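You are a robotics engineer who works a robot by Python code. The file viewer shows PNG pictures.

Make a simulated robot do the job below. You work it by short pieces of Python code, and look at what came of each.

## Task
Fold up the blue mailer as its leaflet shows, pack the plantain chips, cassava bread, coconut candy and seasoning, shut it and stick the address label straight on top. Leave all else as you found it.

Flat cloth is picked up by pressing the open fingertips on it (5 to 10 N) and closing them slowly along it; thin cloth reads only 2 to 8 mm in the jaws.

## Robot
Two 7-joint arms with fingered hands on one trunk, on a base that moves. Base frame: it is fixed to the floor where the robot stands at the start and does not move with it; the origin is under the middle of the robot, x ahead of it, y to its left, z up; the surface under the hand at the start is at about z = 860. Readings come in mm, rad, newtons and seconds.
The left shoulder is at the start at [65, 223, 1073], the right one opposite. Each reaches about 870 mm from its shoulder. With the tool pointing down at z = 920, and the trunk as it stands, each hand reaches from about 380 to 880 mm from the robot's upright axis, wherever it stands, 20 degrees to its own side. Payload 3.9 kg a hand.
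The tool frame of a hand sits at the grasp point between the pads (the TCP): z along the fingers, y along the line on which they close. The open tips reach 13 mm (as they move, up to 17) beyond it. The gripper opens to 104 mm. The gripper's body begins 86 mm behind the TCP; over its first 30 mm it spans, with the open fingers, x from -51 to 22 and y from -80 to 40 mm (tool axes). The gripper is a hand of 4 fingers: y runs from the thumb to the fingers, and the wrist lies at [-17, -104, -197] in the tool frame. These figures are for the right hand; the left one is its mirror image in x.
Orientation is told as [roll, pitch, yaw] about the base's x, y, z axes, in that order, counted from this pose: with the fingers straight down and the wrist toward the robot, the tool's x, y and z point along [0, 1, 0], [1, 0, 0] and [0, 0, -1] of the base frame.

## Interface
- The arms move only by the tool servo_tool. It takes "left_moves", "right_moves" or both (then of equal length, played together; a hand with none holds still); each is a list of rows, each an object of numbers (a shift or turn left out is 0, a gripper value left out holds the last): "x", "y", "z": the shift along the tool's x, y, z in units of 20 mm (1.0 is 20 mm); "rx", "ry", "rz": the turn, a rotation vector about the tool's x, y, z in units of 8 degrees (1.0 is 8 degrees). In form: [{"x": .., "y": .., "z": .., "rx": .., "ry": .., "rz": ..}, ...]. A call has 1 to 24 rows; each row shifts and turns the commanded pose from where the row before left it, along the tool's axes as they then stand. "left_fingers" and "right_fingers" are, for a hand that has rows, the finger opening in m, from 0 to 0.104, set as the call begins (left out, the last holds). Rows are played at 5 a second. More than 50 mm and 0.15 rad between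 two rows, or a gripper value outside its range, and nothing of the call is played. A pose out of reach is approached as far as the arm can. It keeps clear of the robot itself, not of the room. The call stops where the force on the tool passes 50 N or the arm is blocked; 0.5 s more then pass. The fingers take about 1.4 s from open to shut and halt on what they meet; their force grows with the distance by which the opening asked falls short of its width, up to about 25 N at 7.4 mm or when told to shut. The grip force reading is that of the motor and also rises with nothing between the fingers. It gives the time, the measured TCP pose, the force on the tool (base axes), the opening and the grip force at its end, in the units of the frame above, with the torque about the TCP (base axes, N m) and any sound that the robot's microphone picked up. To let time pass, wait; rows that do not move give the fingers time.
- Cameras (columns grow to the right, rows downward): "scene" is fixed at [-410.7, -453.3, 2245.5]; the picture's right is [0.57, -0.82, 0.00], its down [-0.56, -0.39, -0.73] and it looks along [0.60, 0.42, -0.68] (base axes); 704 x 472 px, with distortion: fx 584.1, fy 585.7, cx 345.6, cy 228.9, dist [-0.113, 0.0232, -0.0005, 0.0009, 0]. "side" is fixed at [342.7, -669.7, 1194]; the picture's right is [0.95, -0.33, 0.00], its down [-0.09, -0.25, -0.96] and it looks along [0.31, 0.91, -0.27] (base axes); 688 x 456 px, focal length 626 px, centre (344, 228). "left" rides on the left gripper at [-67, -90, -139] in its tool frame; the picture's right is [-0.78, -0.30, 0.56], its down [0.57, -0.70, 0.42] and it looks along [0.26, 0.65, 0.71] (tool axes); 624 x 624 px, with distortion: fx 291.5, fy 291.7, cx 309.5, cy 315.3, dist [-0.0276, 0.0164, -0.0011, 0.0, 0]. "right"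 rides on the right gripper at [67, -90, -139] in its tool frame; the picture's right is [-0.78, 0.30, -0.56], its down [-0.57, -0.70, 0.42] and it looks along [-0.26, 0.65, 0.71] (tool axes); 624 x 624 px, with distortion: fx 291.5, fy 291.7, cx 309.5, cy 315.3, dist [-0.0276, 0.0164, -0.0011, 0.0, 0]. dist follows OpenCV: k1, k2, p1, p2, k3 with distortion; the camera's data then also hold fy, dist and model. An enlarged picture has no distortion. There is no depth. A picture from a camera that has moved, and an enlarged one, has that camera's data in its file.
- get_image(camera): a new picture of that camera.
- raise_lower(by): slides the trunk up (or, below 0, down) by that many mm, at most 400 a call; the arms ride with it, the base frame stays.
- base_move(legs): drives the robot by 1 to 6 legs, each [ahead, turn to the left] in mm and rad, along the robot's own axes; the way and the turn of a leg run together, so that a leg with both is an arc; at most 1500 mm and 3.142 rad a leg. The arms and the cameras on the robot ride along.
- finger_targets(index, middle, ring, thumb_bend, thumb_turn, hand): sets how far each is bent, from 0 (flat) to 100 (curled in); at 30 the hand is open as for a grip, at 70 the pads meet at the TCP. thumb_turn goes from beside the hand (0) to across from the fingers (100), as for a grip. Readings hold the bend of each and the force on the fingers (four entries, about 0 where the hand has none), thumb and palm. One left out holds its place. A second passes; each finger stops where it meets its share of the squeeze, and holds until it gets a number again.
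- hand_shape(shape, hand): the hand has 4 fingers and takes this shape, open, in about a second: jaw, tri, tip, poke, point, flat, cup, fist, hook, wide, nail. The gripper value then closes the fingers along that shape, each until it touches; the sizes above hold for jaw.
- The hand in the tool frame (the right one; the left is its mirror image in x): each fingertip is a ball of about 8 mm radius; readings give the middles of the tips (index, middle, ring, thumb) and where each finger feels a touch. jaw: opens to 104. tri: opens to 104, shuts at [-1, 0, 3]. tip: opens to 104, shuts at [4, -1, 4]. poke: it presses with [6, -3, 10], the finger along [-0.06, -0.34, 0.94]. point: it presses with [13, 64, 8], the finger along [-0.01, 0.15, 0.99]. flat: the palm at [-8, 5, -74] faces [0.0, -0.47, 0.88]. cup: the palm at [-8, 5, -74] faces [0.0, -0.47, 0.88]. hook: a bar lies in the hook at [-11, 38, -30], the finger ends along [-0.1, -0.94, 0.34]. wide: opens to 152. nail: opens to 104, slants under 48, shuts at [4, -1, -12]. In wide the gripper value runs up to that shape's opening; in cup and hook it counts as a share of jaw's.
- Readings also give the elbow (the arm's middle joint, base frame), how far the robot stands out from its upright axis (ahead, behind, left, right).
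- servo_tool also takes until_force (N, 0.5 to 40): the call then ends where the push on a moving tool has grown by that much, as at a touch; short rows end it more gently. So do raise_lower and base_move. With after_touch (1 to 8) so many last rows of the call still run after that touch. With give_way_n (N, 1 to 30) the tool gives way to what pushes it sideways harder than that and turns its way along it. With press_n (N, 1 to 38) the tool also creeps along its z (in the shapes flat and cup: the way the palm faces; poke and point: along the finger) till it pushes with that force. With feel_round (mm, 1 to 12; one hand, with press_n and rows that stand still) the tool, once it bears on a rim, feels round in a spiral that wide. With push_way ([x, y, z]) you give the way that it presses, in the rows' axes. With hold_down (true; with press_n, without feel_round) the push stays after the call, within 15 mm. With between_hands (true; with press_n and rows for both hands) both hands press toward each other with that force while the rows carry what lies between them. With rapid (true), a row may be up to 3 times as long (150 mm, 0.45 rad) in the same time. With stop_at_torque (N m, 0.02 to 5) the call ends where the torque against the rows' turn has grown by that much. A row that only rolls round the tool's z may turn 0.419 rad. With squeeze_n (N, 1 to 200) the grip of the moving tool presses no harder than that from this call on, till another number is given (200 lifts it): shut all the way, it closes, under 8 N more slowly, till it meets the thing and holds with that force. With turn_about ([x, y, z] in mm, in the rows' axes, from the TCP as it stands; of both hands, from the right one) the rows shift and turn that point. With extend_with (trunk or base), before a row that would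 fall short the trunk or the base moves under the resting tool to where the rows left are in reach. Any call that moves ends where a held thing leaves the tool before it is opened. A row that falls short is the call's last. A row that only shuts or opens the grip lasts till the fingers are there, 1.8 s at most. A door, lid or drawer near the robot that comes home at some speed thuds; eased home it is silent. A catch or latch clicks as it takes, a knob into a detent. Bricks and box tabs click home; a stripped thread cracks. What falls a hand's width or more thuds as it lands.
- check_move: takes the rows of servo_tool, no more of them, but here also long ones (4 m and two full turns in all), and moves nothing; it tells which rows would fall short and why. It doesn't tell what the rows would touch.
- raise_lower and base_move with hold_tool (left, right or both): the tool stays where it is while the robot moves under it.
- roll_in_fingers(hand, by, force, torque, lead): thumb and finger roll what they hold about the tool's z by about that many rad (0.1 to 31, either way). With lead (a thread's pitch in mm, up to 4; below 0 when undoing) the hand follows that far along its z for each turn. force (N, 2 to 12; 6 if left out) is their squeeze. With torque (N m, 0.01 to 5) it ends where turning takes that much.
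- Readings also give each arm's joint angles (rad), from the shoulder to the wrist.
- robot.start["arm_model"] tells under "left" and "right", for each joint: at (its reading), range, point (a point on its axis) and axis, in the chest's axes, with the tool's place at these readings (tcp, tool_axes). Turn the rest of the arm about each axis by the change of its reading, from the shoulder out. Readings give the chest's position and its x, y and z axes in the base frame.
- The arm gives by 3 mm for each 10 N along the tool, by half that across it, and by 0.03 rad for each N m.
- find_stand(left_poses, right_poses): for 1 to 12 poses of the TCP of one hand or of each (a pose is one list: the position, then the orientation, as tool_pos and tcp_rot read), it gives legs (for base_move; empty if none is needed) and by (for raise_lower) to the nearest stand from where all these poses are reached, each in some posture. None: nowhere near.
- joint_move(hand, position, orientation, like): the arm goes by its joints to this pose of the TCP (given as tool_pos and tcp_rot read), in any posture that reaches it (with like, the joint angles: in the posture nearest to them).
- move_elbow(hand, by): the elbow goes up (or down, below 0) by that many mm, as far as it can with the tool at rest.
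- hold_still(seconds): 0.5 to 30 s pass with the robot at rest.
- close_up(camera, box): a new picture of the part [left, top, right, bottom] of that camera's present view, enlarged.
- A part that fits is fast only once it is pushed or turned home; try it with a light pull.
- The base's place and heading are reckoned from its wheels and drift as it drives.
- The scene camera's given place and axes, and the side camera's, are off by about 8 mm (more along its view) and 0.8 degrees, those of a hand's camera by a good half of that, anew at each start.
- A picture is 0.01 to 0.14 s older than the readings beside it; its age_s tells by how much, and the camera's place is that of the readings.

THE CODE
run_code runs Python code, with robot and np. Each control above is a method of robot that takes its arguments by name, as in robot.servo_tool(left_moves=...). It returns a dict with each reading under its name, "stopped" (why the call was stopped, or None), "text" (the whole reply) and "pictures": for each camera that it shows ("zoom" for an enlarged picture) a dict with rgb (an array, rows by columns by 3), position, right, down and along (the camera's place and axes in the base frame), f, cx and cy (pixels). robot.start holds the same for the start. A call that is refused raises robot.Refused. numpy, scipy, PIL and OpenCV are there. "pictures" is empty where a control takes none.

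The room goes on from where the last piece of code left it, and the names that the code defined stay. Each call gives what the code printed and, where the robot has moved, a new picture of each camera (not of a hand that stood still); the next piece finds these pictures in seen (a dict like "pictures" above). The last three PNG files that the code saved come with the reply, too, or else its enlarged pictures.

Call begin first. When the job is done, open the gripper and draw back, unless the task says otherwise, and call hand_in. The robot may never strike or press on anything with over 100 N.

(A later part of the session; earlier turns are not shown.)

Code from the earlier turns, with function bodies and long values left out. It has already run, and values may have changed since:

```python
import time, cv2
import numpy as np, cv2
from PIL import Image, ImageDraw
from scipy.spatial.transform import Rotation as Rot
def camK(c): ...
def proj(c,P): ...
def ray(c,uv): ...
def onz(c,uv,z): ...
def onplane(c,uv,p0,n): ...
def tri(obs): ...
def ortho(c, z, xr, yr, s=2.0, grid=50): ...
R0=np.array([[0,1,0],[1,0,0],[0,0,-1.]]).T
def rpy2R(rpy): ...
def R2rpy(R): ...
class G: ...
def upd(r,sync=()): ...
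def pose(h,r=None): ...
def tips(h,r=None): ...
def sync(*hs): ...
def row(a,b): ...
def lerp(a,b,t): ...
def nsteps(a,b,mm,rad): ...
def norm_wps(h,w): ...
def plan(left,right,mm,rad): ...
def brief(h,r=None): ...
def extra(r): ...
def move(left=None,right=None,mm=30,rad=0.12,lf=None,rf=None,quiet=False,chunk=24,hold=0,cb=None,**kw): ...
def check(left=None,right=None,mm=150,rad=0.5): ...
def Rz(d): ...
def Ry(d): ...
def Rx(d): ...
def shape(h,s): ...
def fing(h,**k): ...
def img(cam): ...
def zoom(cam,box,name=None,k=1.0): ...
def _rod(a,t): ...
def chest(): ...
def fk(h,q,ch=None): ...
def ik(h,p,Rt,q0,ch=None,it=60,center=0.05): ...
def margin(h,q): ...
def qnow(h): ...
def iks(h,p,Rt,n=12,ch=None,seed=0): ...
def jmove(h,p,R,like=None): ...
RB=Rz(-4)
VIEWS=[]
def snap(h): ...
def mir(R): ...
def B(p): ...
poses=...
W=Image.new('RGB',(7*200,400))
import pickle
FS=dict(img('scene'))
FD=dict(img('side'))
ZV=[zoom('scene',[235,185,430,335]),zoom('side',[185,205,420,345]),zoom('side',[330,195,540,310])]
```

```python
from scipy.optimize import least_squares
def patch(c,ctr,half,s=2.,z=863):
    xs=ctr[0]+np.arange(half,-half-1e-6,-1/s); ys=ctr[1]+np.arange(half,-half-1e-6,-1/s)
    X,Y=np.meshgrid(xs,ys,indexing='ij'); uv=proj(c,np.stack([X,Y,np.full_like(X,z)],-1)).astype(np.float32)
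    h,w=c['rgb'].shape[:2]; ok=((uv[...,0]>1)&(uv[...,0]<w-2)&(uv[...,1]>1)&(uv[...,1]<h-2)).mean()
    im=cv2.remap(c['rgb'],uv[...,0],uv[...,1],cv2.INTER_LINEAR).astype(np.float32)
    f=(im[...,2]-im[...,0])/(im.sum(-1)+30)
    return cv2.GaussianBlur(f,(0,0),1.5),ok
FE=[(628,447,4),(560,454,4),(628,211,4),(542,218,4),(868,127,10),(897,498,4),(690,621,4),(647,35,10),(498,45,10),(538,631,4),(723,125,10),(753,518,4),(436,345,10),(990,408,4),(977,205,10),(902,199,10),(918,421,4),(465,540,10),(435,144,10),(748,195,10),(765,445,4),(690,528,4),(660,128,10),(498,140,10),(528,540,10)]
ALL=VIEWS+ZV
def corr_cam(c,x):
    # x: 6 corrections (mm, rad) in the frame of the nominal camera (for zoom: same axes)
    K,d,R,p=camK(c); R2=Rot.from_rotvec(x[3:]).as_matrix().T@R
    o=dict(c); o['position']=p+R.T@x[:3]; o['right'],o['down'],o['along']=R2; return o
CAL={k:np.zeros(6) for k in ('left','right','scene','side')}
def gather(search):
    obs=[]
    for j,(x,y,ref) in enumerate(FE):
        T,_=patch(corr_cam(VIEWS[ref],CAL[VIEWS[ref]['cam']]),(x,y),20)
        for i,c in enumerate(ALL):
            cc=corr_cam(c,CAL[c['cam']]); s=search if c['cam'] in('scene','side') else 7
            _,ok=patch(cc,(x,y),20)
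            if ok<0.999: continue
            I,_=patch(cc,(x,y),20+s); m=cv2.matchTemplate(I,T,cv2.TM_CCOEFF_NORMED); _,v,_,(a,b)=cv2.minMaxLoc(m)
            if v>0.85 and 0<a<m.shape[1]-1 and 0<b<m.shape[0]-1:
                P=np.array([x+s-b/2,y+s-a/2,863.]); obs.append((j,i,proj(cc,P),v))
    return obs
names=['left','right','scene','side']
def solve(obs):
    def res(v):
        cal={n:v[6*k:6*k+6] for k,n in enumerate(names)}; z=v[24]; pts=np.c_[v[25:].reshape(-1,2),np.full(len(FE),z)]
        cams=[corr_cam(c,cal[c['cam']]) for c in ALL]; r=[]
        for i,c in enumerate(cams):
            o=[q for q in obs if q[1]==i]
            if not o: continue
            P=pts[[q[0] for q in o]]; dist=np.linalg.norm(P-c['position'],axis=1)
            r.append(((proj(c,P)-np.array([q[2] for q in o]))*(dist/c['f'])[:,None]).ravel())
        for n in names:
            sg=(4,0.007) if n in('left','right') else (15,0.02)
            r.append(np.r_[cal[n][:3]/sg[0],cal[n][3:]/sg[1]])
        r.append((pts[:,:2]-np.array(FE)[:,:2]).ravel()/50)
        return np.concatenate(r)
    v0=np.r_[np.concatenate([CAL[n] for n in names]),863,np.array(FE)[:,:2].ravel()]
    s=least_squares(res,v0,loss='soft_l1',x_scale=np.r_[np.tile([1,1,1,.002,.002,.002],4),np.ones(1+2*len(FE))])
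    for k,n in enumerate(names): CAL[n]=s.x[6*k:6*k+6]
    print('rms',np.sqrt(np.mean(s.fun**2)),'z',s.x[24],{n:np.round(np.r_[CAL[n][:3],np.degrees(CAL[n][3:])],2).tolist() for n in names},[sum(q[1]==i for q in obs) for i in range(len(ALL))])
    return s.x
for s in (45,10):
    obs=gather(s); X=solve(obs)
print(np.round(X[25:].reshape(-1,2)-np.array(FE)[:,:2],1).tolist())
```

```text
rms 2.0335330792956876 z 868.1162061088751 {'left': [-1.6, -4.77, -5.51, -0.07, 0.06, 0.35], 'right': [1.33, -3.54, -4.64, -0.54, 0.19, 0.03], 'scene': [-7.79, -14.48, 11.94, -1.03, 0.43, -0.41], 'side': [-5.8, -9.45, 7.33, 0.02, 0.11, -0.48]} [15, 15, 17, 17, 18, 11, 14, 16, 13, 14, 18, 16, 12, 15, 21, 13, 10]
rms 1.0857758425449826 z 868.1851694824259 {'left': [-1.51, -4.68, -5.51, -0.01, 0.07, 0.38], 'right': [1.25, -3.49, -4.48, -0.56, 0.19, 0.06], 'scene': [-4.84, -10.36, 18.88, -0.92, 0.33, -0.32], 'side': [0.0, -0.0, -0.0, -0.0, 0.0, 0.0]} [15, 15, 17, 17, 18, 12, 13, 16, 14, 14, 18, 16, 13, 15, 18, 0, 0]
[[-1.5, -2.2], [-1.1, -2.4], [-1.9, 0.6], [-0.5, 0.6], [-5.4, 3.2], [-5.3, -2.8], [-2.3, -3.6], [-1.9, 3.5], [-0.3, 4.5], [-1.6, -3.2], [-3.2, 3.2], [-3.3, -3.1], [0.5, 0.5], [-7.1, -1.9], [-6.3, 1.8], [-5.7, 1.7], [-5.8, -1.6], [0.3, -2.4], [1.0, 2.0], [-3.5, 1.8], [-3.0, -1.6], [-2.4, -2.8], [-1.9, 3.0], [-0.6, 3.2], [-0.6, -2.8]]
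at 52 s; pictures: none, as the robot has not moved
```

```python
move(right=([560,60,1000],Rz(-19)@R0))
def handzoom(h,cam='side',half=110,off=(0,0,-40)):
    p,R=pose(h); c=G.pic[cam]; ctr=p+R@np.array(off); uv=proj(c,ctr); k=c['f']/np.linalg.norm(ctr-c['position'])*half
    return zoom(cam,[uv[0]-k,uv[1]-k*0.66,uv[0]+k,uv[1]+k*0.66])
ims=[]
for s,w in (('nail',104),('nail',30),('poke',None),('point',None),('flat',None),('hook',None)):
    shape('right',s)
    if w: move(right=G.cmd['right'],rf=w,hold=5,quiet=True)
    print(s,w,G.st['right_bend'],G.st['right_fingertips'],G.st['right_gripper_width'])
    ims.append(handzoom('right',half=130)['rgb'])
W=np.vstack([np.hstack(ims[i:i+2]) for i in (0,2,4)]); Image.fromarray(W).save('a.png')
```

```text
R p=[558.8, 58.5, 998.2] err=[-1.2, -1.5, -1.8] rerr=0.2 F=[0.3, -0.5, 0.7] w=103.9 ff=[0.0, 0.0, 0.0, 0.1, 0.0, 0.0] elb=[254.0, -193.0, 1260.0]
nail 104 [32.0, 93.0, 95.0, 30.0, 98.0] [[12.3, 58.4, 3.0], [-11.1, -3.9, -44.8], [-30.1, -7.0, -54.6], [0.2, -60.2, 0.9]] 98.4
nail 30 [70.0, 93.0, 95.0, 50.0, 100.0] [[8.8, 22.2, -10.6], [-11.1, -4.5, -46.3], [-30.1, -7.0, -54.6], [0.9, -24.0, -13.6]] 29.3
poke None [73.0, 91.0, 91.0, 100.0, 84.0] [[6.0, -7.2, 0.2], [-11.2, -2.3, -42.9], [-30.6, -7.4, -48.0], [17.7, 3.0, -33.2]] 0.0
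point None [27.0, 98.0, 98.0, 94.0, 84.0] [[13.1, 64.7, -1.5], [-10.7, -7.4, -52.6], [-30.7, -10.5, -57.2], [19.5, 32.5, -26.1]] 0.0
flat None [4.0, 5.0, 5.0, 35.0, 3.0] [[16.2, 89.8, -17.6], [-10.9, 99.0, -12.0], [-38.3, 91.3, -18.6], [43.3, 55.0, -45.6]] 0.0
hook None [56.0, 48.0, 55.0, 70.0, 10.0] [[11.4, 36.2, -13.4], [-10.2, 40.9, -7.7], [-33.1, 34.3, -13.9], [48.5, 50.4, -42.9]] 40.2
at 64 s; pictures: scene, right, side, a.png
```

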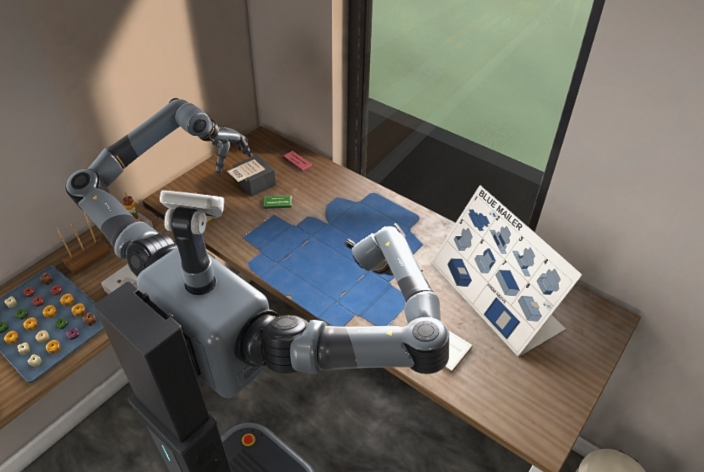

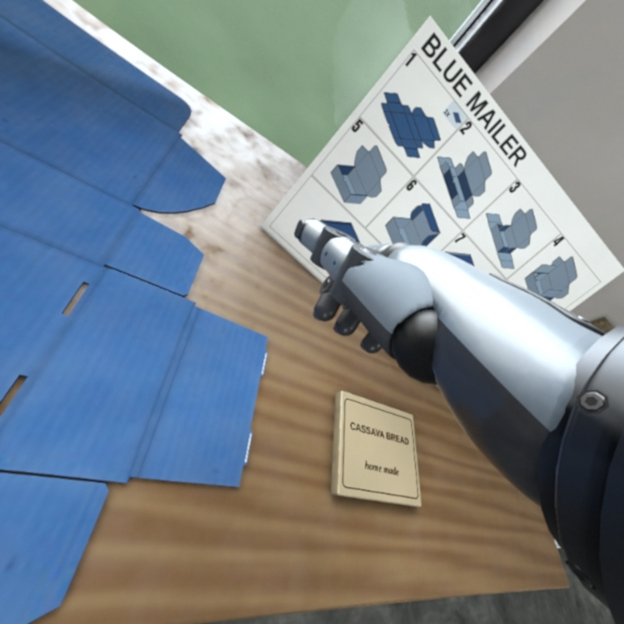

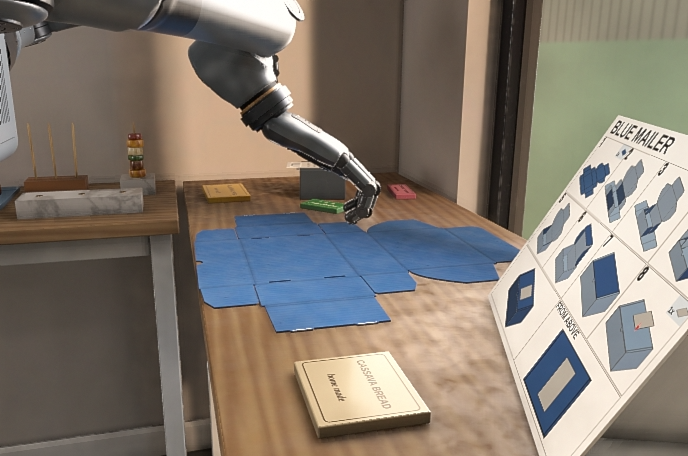

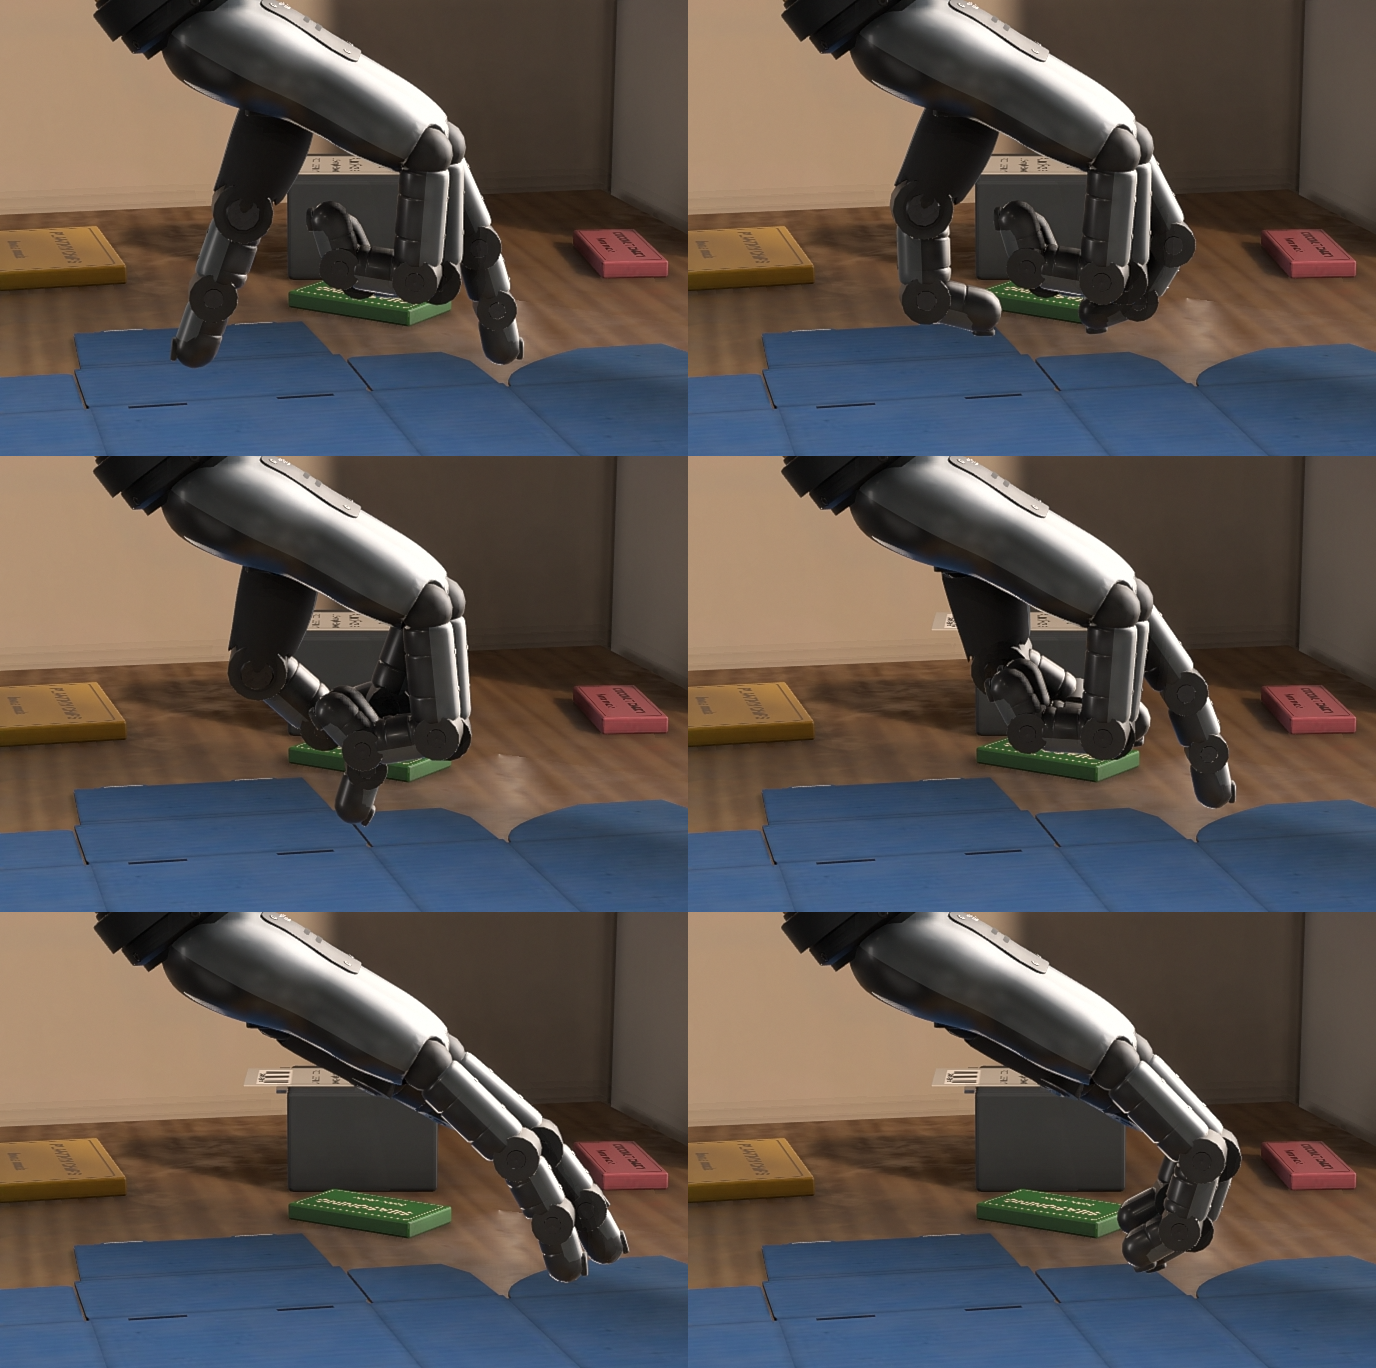

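```python
lib4=r'''
def tipl(h,i=0): return np.array(G.st[h+'_fingertips'][i],float)
def at(h,P,R,i=0,off=None):
    "TCP pose that puts fingertip i (or tool point off) at P"
    o=tipl(h,i) if off is None else np.array(off,float)
    return (np.array(P,float)-R@o,R)
def ff(h): return np.array(G.st[h+'_finger forces'],float)
def creep(h,d,step=1.0,maxd=30,thr=0.6,idx=None):
    "step along base direction d till a finger feels thr N"
    d=np.array(d,float); d/=np.linalg.norm(d); s=0
    f=lambda: (ff(h).max() if idx is None else ff(h)[idx])
    while s<maxd and f()<thr:
        r=move(**{h:(G.cmd[h][0]+d*step,None)},quiet=True); s+=step
        if r['stopped']: print(r['stopped']); break
    return s
'''
open('lib4.py','w').write(lib4); exec(lib4)
shape('right','point'); move(right=G.cmd['right'],hold=4,quiet=True); print(G.st['right_fingertips'],G.st['right_bend'])
R=Rz(-4)@R0
for P in ([570,-10],[580,170]):
    move(right=at('right',P+[910],R),quiet=True); move(right=at('right',P+[884],R),mm=10,quiet=True)
    creep('right',[0,0,-1],1.5,25); print(tips('right')[0],ff('right'),G.st['right_wrist_force'],G.cmd['right'][0]-pose('right')[0],G.st['t'])
    for k in range(3):
        move(right=(G.cmd['right'][0]+[0,0,-1],None),quiet=True); print(tips('right')[0],ff('right'),G.st['right_wrist_force'],G.st['right_fingertips'][0])
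    print([l for l in G.st['text'].split('\n') if 'touch' in l or 'feel' in l],[k for k in G.st if 'right' in k])
    move(right=at('right',P+[910],R),quiet=True)
```

```text
[[13.4, 63.3, -0.3], [-10.4, -6.2, -56.0], [-30.2, -8.9, -62.3], [19.2, 29.4, -25.4]] [29.0, 100.0, 100.0, 100.0, 87.0]
[569.90864812 -11.25378913 865.95359746] [0.8 0.1 0.  0.1 0.  0. ] [0.1, -0.7, 0.2] [0.11945887 1.04822651 0.1       ] 76.3
[570.00781655 -11.15372831 865.58019667] [1.5 0.  0.  0.  0.  0. ] [-0.3, -0.5, 1.0] [13.4, 63.3, -0.3]
[569.40560582 -11.35288443 865.80659122] [2.6 0.1 0.  0.1 0.  0.1] [0.2, -1.0, 2.6] [13.4, 63.3, -0.3]
[569.50560582 -10.95288443 865.90659122] [4.1 0.  0.  0.1 0.1 0. ] [-1.9, 0.2, 3.1] [13.4, 63.3, -0.3]
['right_touch: [[13.9, 64.1, 5.7], -, -, -]'] ['right_tool_pos', 'right_tcp_rot', 'right_wrist_force', 'right_wrist_torque', 'right_gripper_width', 'right_grasp_force', 'right_shape', 'right_bend', 'right_finger forces', 'right_fingertips', 'right_touch', 'right_joint angles', 'right_elbow', "right joints allow a turn about the tool's z of"]
[579.40876486 168.74780711 869.68659985] [0.7 0.  0.1 0.  0.  0. ] [0.2, 0.8, 0.4] [0.61945887 1.04822651 0.8       ] 86.5
[579.17374142 168.4223381  869.28729945] [1.1 0.  0.1 0.1 0.  0.1] [-0.4, -0.9, 1.6] [12.7, 63.3, -1.1]
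[579.43309918 169.14702771 868.71699763] [2.2 0.  0.  0.1 0.  0. ] [0.1, 0.2, 2.8] [13.4, 63.4, -0.3]
[579.53194174 169.24711584 868.34379398] [2.6 0.  0.  0.  0.  0.1] [-0.1, -0.7, 2.5] [13.4, 63.4, -0.3]
['right_touch: [[13.0, 63.0, 5.4], -, -, -]'] ['right_tool_pos', 'right_tcp_rot', 'right_wrist_force', 'right_wrist_torque', 'right_gripper_width', 'right_grasp_force', 'right_shape', 'right_bend', 'right_finger forces', 'right_fingertips', 'right_touch', 'right_joint angles', 'right_elbow', "right joints allow a turn about the tool's z of"]
at 89 s; pictures: scene, right, side
```

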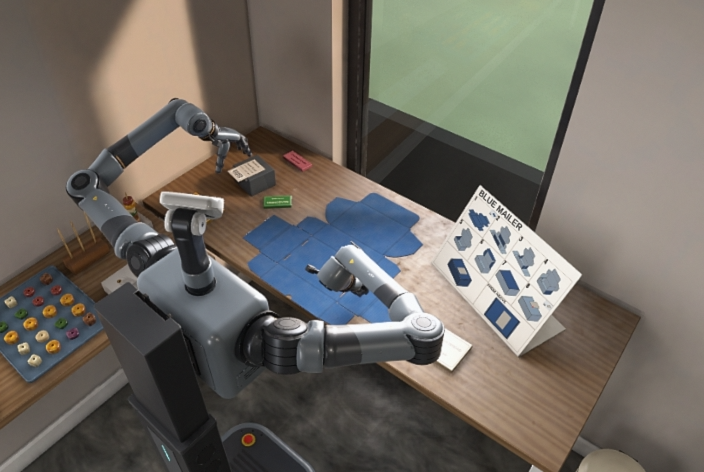

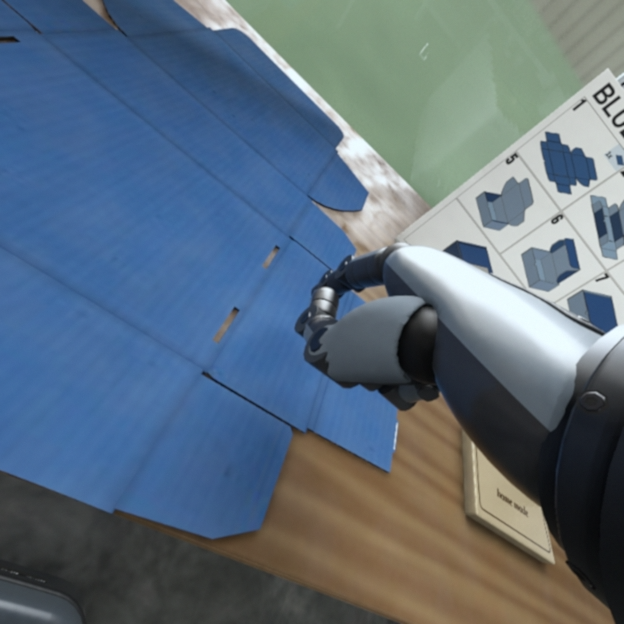

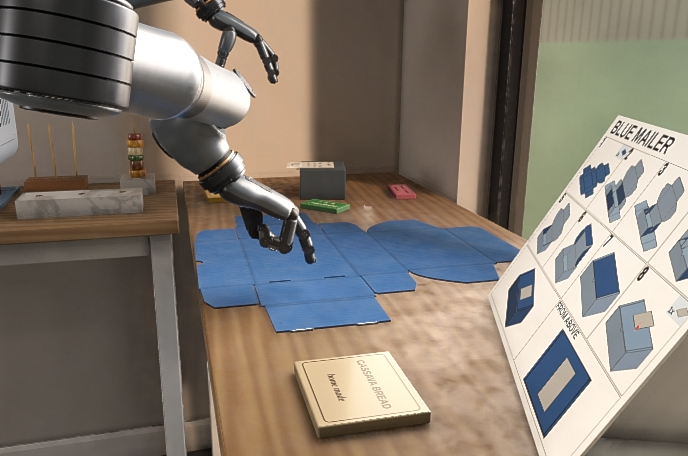

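```python
def solve(obs):
    def res(v):
        cal={n:v[6*k:6*k+6] for k,n in enumerate(names)}; pts=np.c_[v[25:].reshape(-1,2),np.full(len(FE),862.5)]
        cams=[corr_cam(c,cal[c['cam']]) for c in ALL]; r=[[v[24]-863]]
        for i,c in enumerate(cams):
            o=[q for q in obs if q[1]==i]
            if not o: continue
            P=pts[[q[0] for q in o]]; dist=np.linalg.norm(P-c['position'],axis=1)
            r.append(((proj(c,P)-np.array([q[2] for q in o]))*(dist/c['f'])[:,None]).ravel())
        for n in names:
            sg=(2,0.005) if n in('left','right') else (10,0.015)
            r.append(np.r_[cal[n][:3]/sg[0],cal[n][3:]/sg[1]])
        r.append((pts[:,:2]-np.array(FE)[:,:2]).ravel()/50)
        return np.concatenate(r)
    v0=np.r_[np.concatenate([CAL[n] for n in names]),863,np.array(FE)[:,:2].ravel()]
    s=least_squares(res,v0,loss='soft_l1',x_scale=np.r_[np.tile([1,1,1,.002,.002,.002],4),np.ones(1+2*len(FE))])
    for k,n in enumerate(names): CAL[n]=s.x[6*k:6*k+6]
    print('rms',np.sqrt(np.mean(s.fun**2)),{n:np.round(np.r_[CAL[n][:3],np.degrees(CAL[n][3:])],2).tolist() for n in names},[sum(q[1]==i for q in obs) for i in range(len(ALL))])
    return s.x
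CAL={k:np.zeros(6) for k in names}
for s in (45,15):
    obs=gather(s); X=solve(obs)
print(np.round(X[25:].reshape(-1,2)-np.array(FE)[:,:2],1).tolist())
def C(c,cam=None):
    if isinstance(c,str): cam=c; c=G.pic[c]
    return corr_cam(c,CAL[cam or c['cam']])
def ortho_f(c,F,z,xr,yr,s=2.,grid=20):
    # F=(origin xy, yaw deg): ortho in that frame
    o=dict(c); Rr=Rz(F[1]); o['position']=Rr.T@(np.array(c['position'])-np.r_[F[0],0])
    for k in('right','down','along'): o[k]=Rr.T@np.array(c[k])
    return ortho(o,z,xr,yr,s,grid)
F0=(np.array([594,332.]),-3.5)
ortho_f(C(VIEWS[10]),F0,863,(-180,420),(-320,20),2.4).save('a.png')
ortho_f(C(VIEWS[4]),F0,863,(-180,420),(-20,320),2.4).save('b.png')
```

```text
rms 2.071675216363885 {'left': [1.51, -1.51, -2.46, 0.01, -0.08, 0.33], 'right': [-2.26, -1.23, -1.84, -0.49, 0.31, 0.04], 'scene': [-10.54, -8.71, 10.84, -0.96, 0.5, -0.46], 'side': [-6.12, -5.07, 4.77, -0.01, 0.14, -0.49]} [15, 15, 17, 17, 18, 11, 14, 16, 13, 14, 18, 16, 12, 15, 21, 13, 10]
rms 1.264043415359654 {'left': [1.6, -1.51, -2.66, 0.04, -0.11, 0.35], 'right': [-2.49, -1.2, -1.78, -0.49, 0.34, 0.05], 'scene': [-10.37, -6.48, 14.46, -0.9, 0.49, -0.45], 'side': [-5.76, -4.65, 5.65, 0.01, 0.12, -0.48]} [15, 15, 17, 17, 18, 12, 14, 16, 13, 14, 18, 16, 13, 16, 20, 13, 10]
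[[1.2, 0.8], [0.8, 0.6], [1.1, 0.7], [1.5, 0.6], [0.1, -0.2], [0.9, 0.7], [1.3, 1.5], [0.9, -0.9], [0.6, -0.9], [0.2, 2.0], [0.8, -0.1], [0.9, 0.8], [0.2, -0.8], [0.5, 0.6], [0.6, -0.7], [0.5, -0.9], [1.1, 1.0], [0.8, -1.0], [1.1, -1.7], [0.8, -1.2], [1.6, 1.5], [1.1, 1.0], [1.2, -0.8], [0.2, -0.6], [0.7, -1.6]]
at 89 s; pictures: a.png, b.png
```

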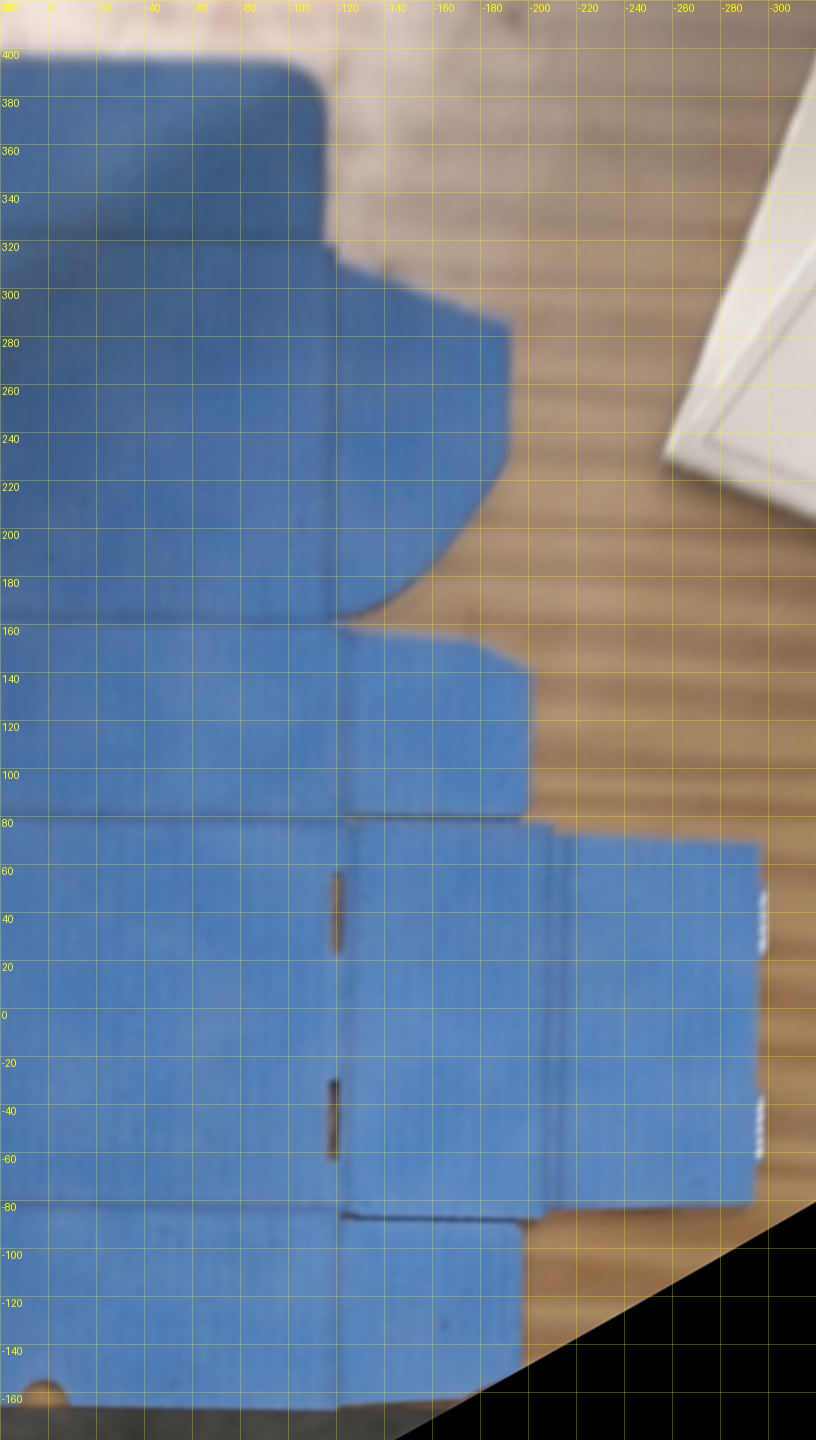

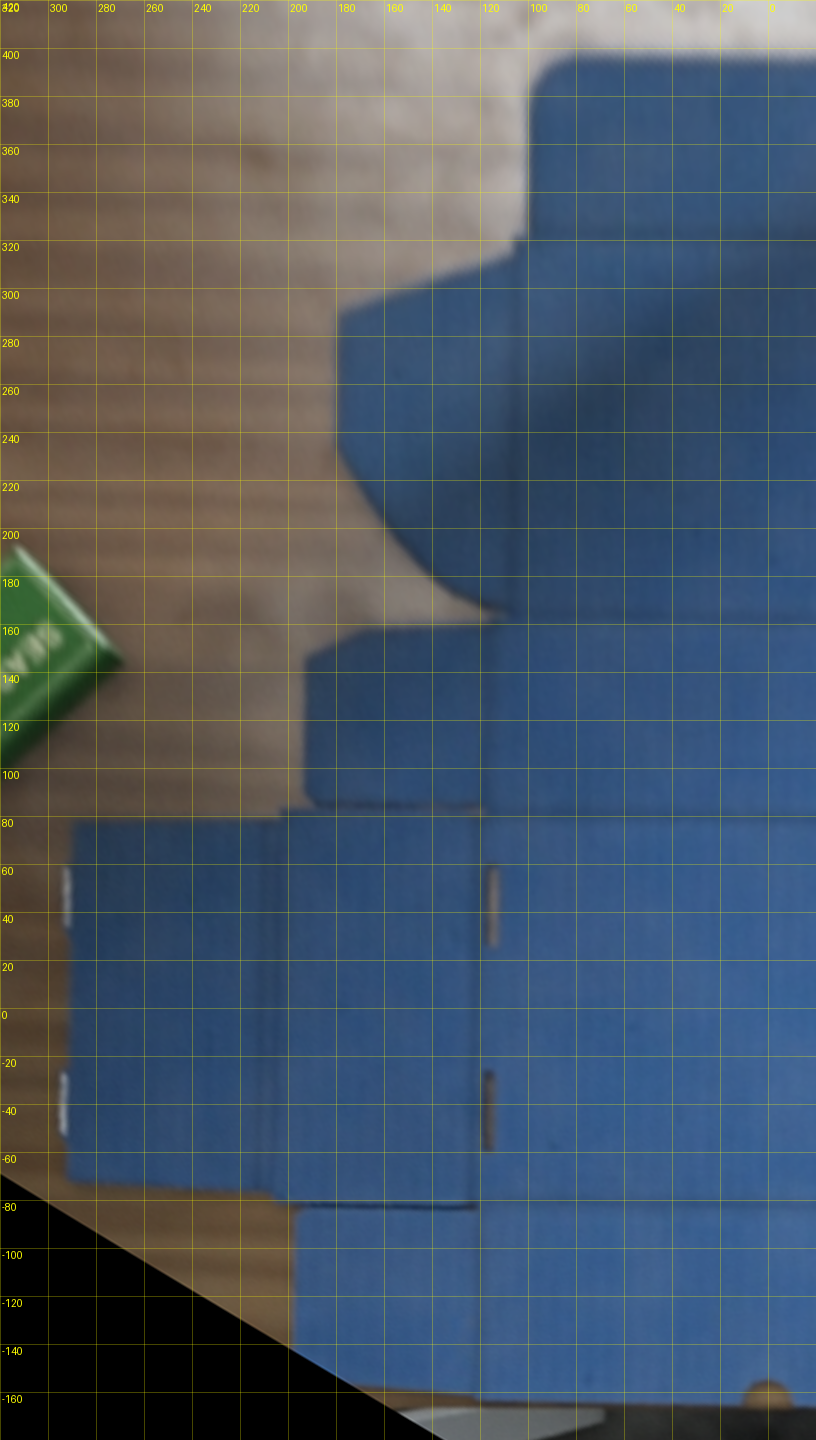

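```python
lib5=r'''
def corr_cam(c,x):
    K,d,R,p=camK(c); R2=Rot.from_rotvec(x[3:]).as_matrix().T@R
    o=dict(c); o['position']=p+R.T@x[:3]; o['right'],o['down'],o['along']=R2; return o
def C(c,cam=None):
    if isinstance(c,str): cam=c; c=G.pic[c]
    return corr_cam(c,CAL[cam or c['cam']])
def my(poly,s): return [(x,y*s) for x,y in poly]
PAN={'base':(None,None,None,[(-81,-124.5),(81,-124.5),(81,124.5),(-81,124.5)]),
 'F':('base',(-81,0),(0,1),[(-81,-121),(-163,-121),(-163,-10),(-153,0),(-163,10),(-163,121),(-81,121)]),
 'K':('base',(81,0),(0,-1),[(81,-121),(163,-121),(163,121),(81,121)]),
 'lid':('K',(163,0),(0,-1),[(163,-111.5),(322,-111.5),(322,111.5),(163,111.5)]),
 'T':('lid',(322,0),(0,-1),[(322,-108),(380,-108),(393,-102),(398,-90),(398,90),(393,102),(380,108),(322,108)])}
for n,s in (('L',1),('R',-1)):
    PAN['eF'+n]=('F',(0,121*s),(s,0),my([(-84,121),(-84,195),(-87,198),(-146,198),(-158,174),(-161,121)],s))
    PAN['eK'+n]=('K',(0,121*s),(s,0),my([(84,121),(84,195),(87,198),(146,198),(158,174),(161,121)],s))
    PAN['S'+n]=('base',(0,124.5*s),(s,0),my([(-82,124.5),(-82,206.5),(82,206.5),(82,124.5)],s))
    PAN['M'+n]=('S'+n,(0,206.5*s),(s,0),my([(-78,206.5),(-78,213),(78,213),(78,206.5)],s))
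    PAN['I'+n]=('M'+n,(0,213*s),(s,0),my([(-78,213),(-75.5,292.5),(-56,292.5),(-55,296),(-30,296),(-29,292.5),(29,292.5),(30,296),(55,296),(56,292.5),(75.5,292.5),(78,213)],s))
    PAN['W'+n]=('lid',(0,111.5*s),(s,0),my([(165,111.5),(170,130),(182,148),(205,167),(235,187),(289,187),(314,111.5)],s))
if not hasattr(G,'box'):
    G.box=dict(x=592.,y=330.1,yaw=-4.4); G.ang={k:0. for k in PAN if k!='base'}
def RBx(box=None): return Rz((box or G.box)['yaw'])
def Bx(p,box=None):
    "box frame (z above desk) -> base"
    b=box or G.box; return np.asarray(p,float)@RBx(b).T+np.array([b['x'],b['y'],860.])
def iB(P,box=None):
    b=box or G.box; return (np.asarray(P,float)-np.array([b['x'],b['y'],860.]))@RBx(b)
def pT(n,ang=None):
    ang=ang or G.ang
    if n=='base': return np.eye(3),np.array([0,0,1.5])
    par,p,a,_=PAN[n]; R,t=pT(par,ang); p=np.array([p[0],p[1],0.]); Ri=_rod(np.array([a[0],a[1],0.]),np.radians(ang[n]))
    return R@Ri,t+R@(p-Ri@p)
def pP(n,pts,ang=None):
    "flat coords (x,y[,z from midplane]) on panel n -> box frame"
    pts=np.asarray(pts,float)
    if pts.shape[-1]==2: pts=np.concatenate([pts,np.zeros(pts.shape[:-1]+(1,))],-1)
    R,t=pT(n,ang); return pts@R.T+t
def overlay(c,name=None,k=1.5,ang=None,box=None,only=None,extra_pts=()):
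    cc=C(c); im=Image.fromarray(cc['rgb']); im=im.resize((int(im.width*k),int(im.height*k)),Image.LANCZOS); d=ImageDraw.Draw(im,'RGBA')
    for n in (only or PAN):
        P=Bx(pP(n,PAN[n][3],ang),box); P=np.r_[P,P[:1]]
        for a,b in zip(P[:-1],P[1:]):
            uv=(proj(cc,np.linspace(a,b,6))+.5)*k-.5
            if np.abs(uv).max()<4000: d.line([tuple(u) for u in uv],fill=(255,255,0,170),width=1)
    for P in extra_pts:
        u=(proj(cc,P)+.5)*k-.5; d.ellipse([u[0]-3,u[1]-3,u[0]+3,u[1]+3],outline=(255,0,0,255))
    if name: im.save(name+'.png')
    return im
def zat(cam,P,half,name=None,k=1.0):
    "zoom cam on base point P with half width in mm"
    c=C(cam); uv=proj(c,P); s=c['f']/np.linalg.norm(np.array(P)-c['position'])*half; H,W=c['rgb'].shape[:2]
    b=[max(0,uv[0]-s),max(0,uv[1]-s*H/W),min(W,uv[0]+s),min(H,uv[1]+s*H/W)]
    return zoom(cam,b,name,k)
def fit(obs,free):
    "obs: (cam, panel, flat xy, uv); free: names of angles or x,y,yaw"
    from scipy.optimize import least_squares
    def un(v):
        a=dict(G.ang); b=dict(G.box)
        for n,x in zip(free,v): (b if n in b else a)[n]=x
        return a,b
    def res(v):
        a,b=un(v); r=[]
        for c,n,p,uv in obs:
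            cc=C(c); P=Bx(pP(n,p,a),b); r+=list((proj(cc,P)-uv)*np.linalg.norm(P-cc['position'])/cc['f'])
        return np.r_[r,0.01*(v-v0)]
    v0=np.array([G.box[n] if n in G.box else G.ang[n] for n in free],float)
    s=least_squares(res,v0); G.ang,G.box=un(s.x)
    print(dict(zip(free,np.round(s.x,1).tolist())),'res mm',np.round(s.fun[:-len(free)],1).tolist())
'''
open('lib5.py','w').write(lib5); exec(lib5)
pickle.dump(CAL,open('cal.pkl','wb'))
overlay(ZV[1],'a',1.5)
# reach map
def HR(h,yaw=0,pitch=0,roll=0):
    "yaw>0: fingers inward; pitch>0: fingers raised forward; roll>0: fingertips swing inward"
    R=Rz(yaw)@Ry(-pitch)@Rx(roll)@R0
    return RBx()@(R if h=='right' else mir(R))
ch=(np.array([41.,284,1250]),chest()[1])
for fam,q0 in (('A',[1.3,1.2,-1.1,1.9,-1.9,1.1,-2.0]),('B',[1.25,1.13,-1.26,2.24,0.86,-1.35,1.45])):
  for P in ((-100,-60,60),(0,-200,60),(120,-120,100)):
    print(fam,P)
    for pitch in (-20,0,30,60):
        s=''
        for yaw in (-90,-60,-30,0,30,60,90,120):
            q,e,a=ik('right',Bx(P),HR('right',yaw,pitch),q0,ch,it=40)
            s+=f' {margin("right",q).min():.2f}{"A" if q[5]>0 else "B"}' if e<3 and a<1.5 else '   -  '
        print('  ',pitch,s)
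```

```text
A (-100, -60, 60)
   -20  0.62A 0.67A 0.75A 0.80A 0.73A 0.05A   -     -  
   0  0.43A 0.52A 0.65A 0.59A 0.52A 0.40A   -     -  
   30  0.04A 0.19A 0.31A 0.37A   -   0.35A 0.42B   -  
   60    -     -     -   0.03A   -   0.18B 0.41B   -  
A (0, -200, 60)
   -20  0.62A 0.70A 0.82A 0.81A 0.16A   -     -     -  
   0  0.44A 0.56A 0.73A 0.60A 0.61A   -     -     -  
   30  0.15A 0.32A 0.41A 0.07A 0.25A 0.51B   -     -  
   60    -   0.05A 0.11A   -   0.10B 0.37B 0.43B   -  
A (120, -120, 100)
   -20  0.50A 0.63A 0.77A 0.50A   -     -     -     -  
   0    -   0.55A 0.82A 0.86A 0.14A   -     -     -  
   30    -   0.34A 0.53A 0.24A 0.30A 0.46B   -     -  
   60    -     -   0.28A 0.03A 0.10B 0.51B   -     -  
B (-100, -60, 60)
   -20    -   0.29B 0.47B 0.45B 0.46B 0.50B 0.56B 0.63B
   0  0.12B 0.10B 0.35B 0.34B 0.31B 0.34B 0.46B 0.69B
   30  0.03B 0.03B 0.11B 0.56B 0.38B 0.46B 0.72A 0.88A
   60    -     -   0.30B 0.77B 0.70B 0.74A 1.06A 0.46A
B (0, -200, 60)
   -20  0.23B 0.52B 0.59B 0.60B 0.63B 0.69B 0.77B 0.74B
   0  0.07B 0.34B 0.48B 0.43B 0.44B 0.54B 0.78B 0.61B
   30  0.13B 0.14B 0.52B 0.49B 0.54B 0.71A 1.05A 0.31B
   60    -   0.03B 0.59B 0.81B 0.19B 0.97A 0.61A   -  
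B (120, -120, 100)
   -20  0.48B 0.58B 0.67B 0.77B 0.83B 0.80B 0.69B 0.54B
   0  0.31B 0.48B 0.59B 0.83B 0.94B 1.09B 0.75B   -  
   30    -   0.28B 0.44B 0.87B 0.85B 0.93A 0.50A   -  
   60    -     -   0.42B 0.85B 0.19B 0.86A   -     -
at 89 s; pictures: a.png
```

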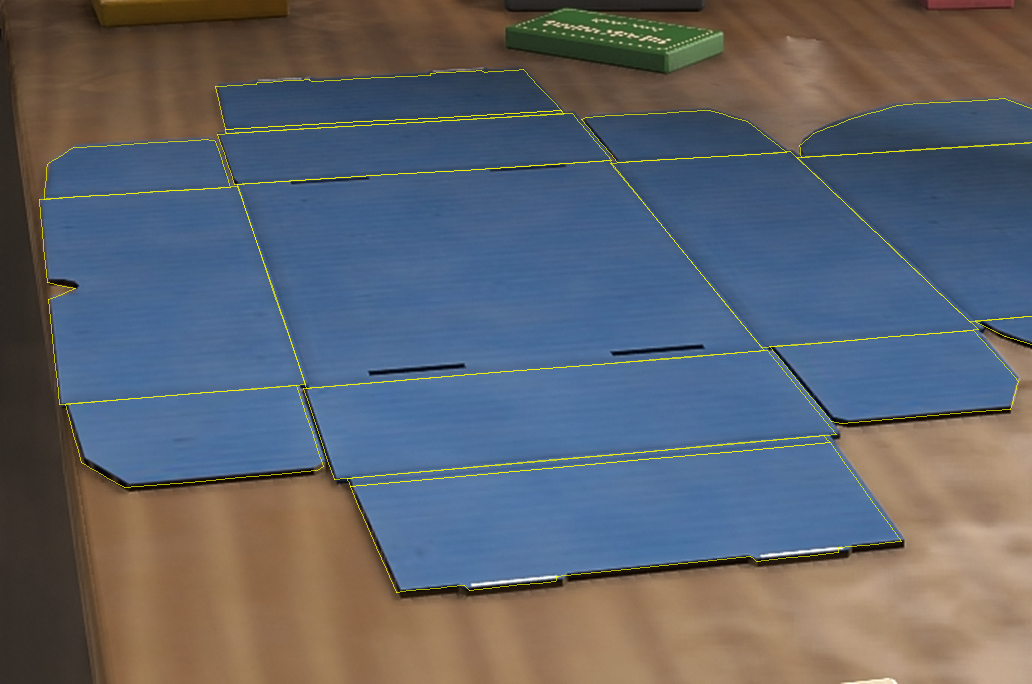

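```python
open('lib5.py','a').write('''
def HR(h,yaw=0,pitch=0,roll=0):
    "yaw>0: fingers inward; pitch>0: fingers raised forward; roll>0: fingertips swing inward"
    R=Rz(yaw)@Ry(-pitch)@Rx(roll)@R0
    return RBx()@(R if h=='right' else mir(R))
def mir(R): return np.diag([1,-1,1.])@R@np.diag([-1,1,1.])
''')
move(right=(Bx((-40,-220,280)),HR('right',0)),quiet=True)
qB=[1.25,1.13,-1.26,2.24,0.86,-1.35,1.45]
jmove('right',Bx((-20,-220,290)),HR('right',10),like=qB)
jmove('left',Bx((-20,260,290)),HR('left',10),like=qB)
shape('right','nail'); shape('left','point')
move(right=([560,20,960],Rz(-17)@R0),rf=44,hold=3)
print(G.st['right_fingertips'],G.st['right_bend'],G.st['chest position'])
z=zat('side',pose('right')[0]+[0,0,15],55,'a',2)
print(proj(C(z),tips('right'))*2)
```

```text
R p=[554.1, 111.1, 1149.7] err=[-1.1, -1.2, -0.3] rerr=0.2 F=[-1.1, 0.5, -0.2] w=0.0 ff=[0.0, 0.1, 0.0, 0.0, 0.0, 0.0] elb=[248.0, -193.0, 1274.0] [ 1.37  1.38 -0.98  2.3   1.31 -1.35  1.11] []
L p=[591.4, 590.5, 1150.6] err=[-0.6, -0.4, 0.6] rerr=0.4 F=[0.6, 0.6, -0.1] w=103.9 ff=[0.1, 0.0, 0.0, 0.0, 0.1, 0.1] elb=[168.0, 760.0, 1327.0] [ 0.95  2.02 -0.74  2.19  1.75 -0.94  0.46] []
R p=[560.8, 20.3, 961.1] err=[0.8, 0.3, 1.1] rerr=0.2 F=[0.4, -0.2, -0.7] w=44.6 ff=[0.0, 0.1, 0.0, 0.0, 0.1, 0.1] elb=[214.0, -214.0, 1217.0]
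[[10.4, 29.1, -12.2], [-10.4, -3.0, -45.6], [-29.9, -7.9, -54.0], [-0.2, -30.4, -12.9]] [63.0, 93.0, 95.0, 41.0, 100.0] [39.2, 283.2, 1204.9]
[[1046.21852184  455.61028061]
 [ 657.53952825  125.34031084]
 [ 597.64728543   85.22384934]
 [ 310.8109583   486.91809361]]
at 107 s; pictures: scene, right, left, side, a.png
```

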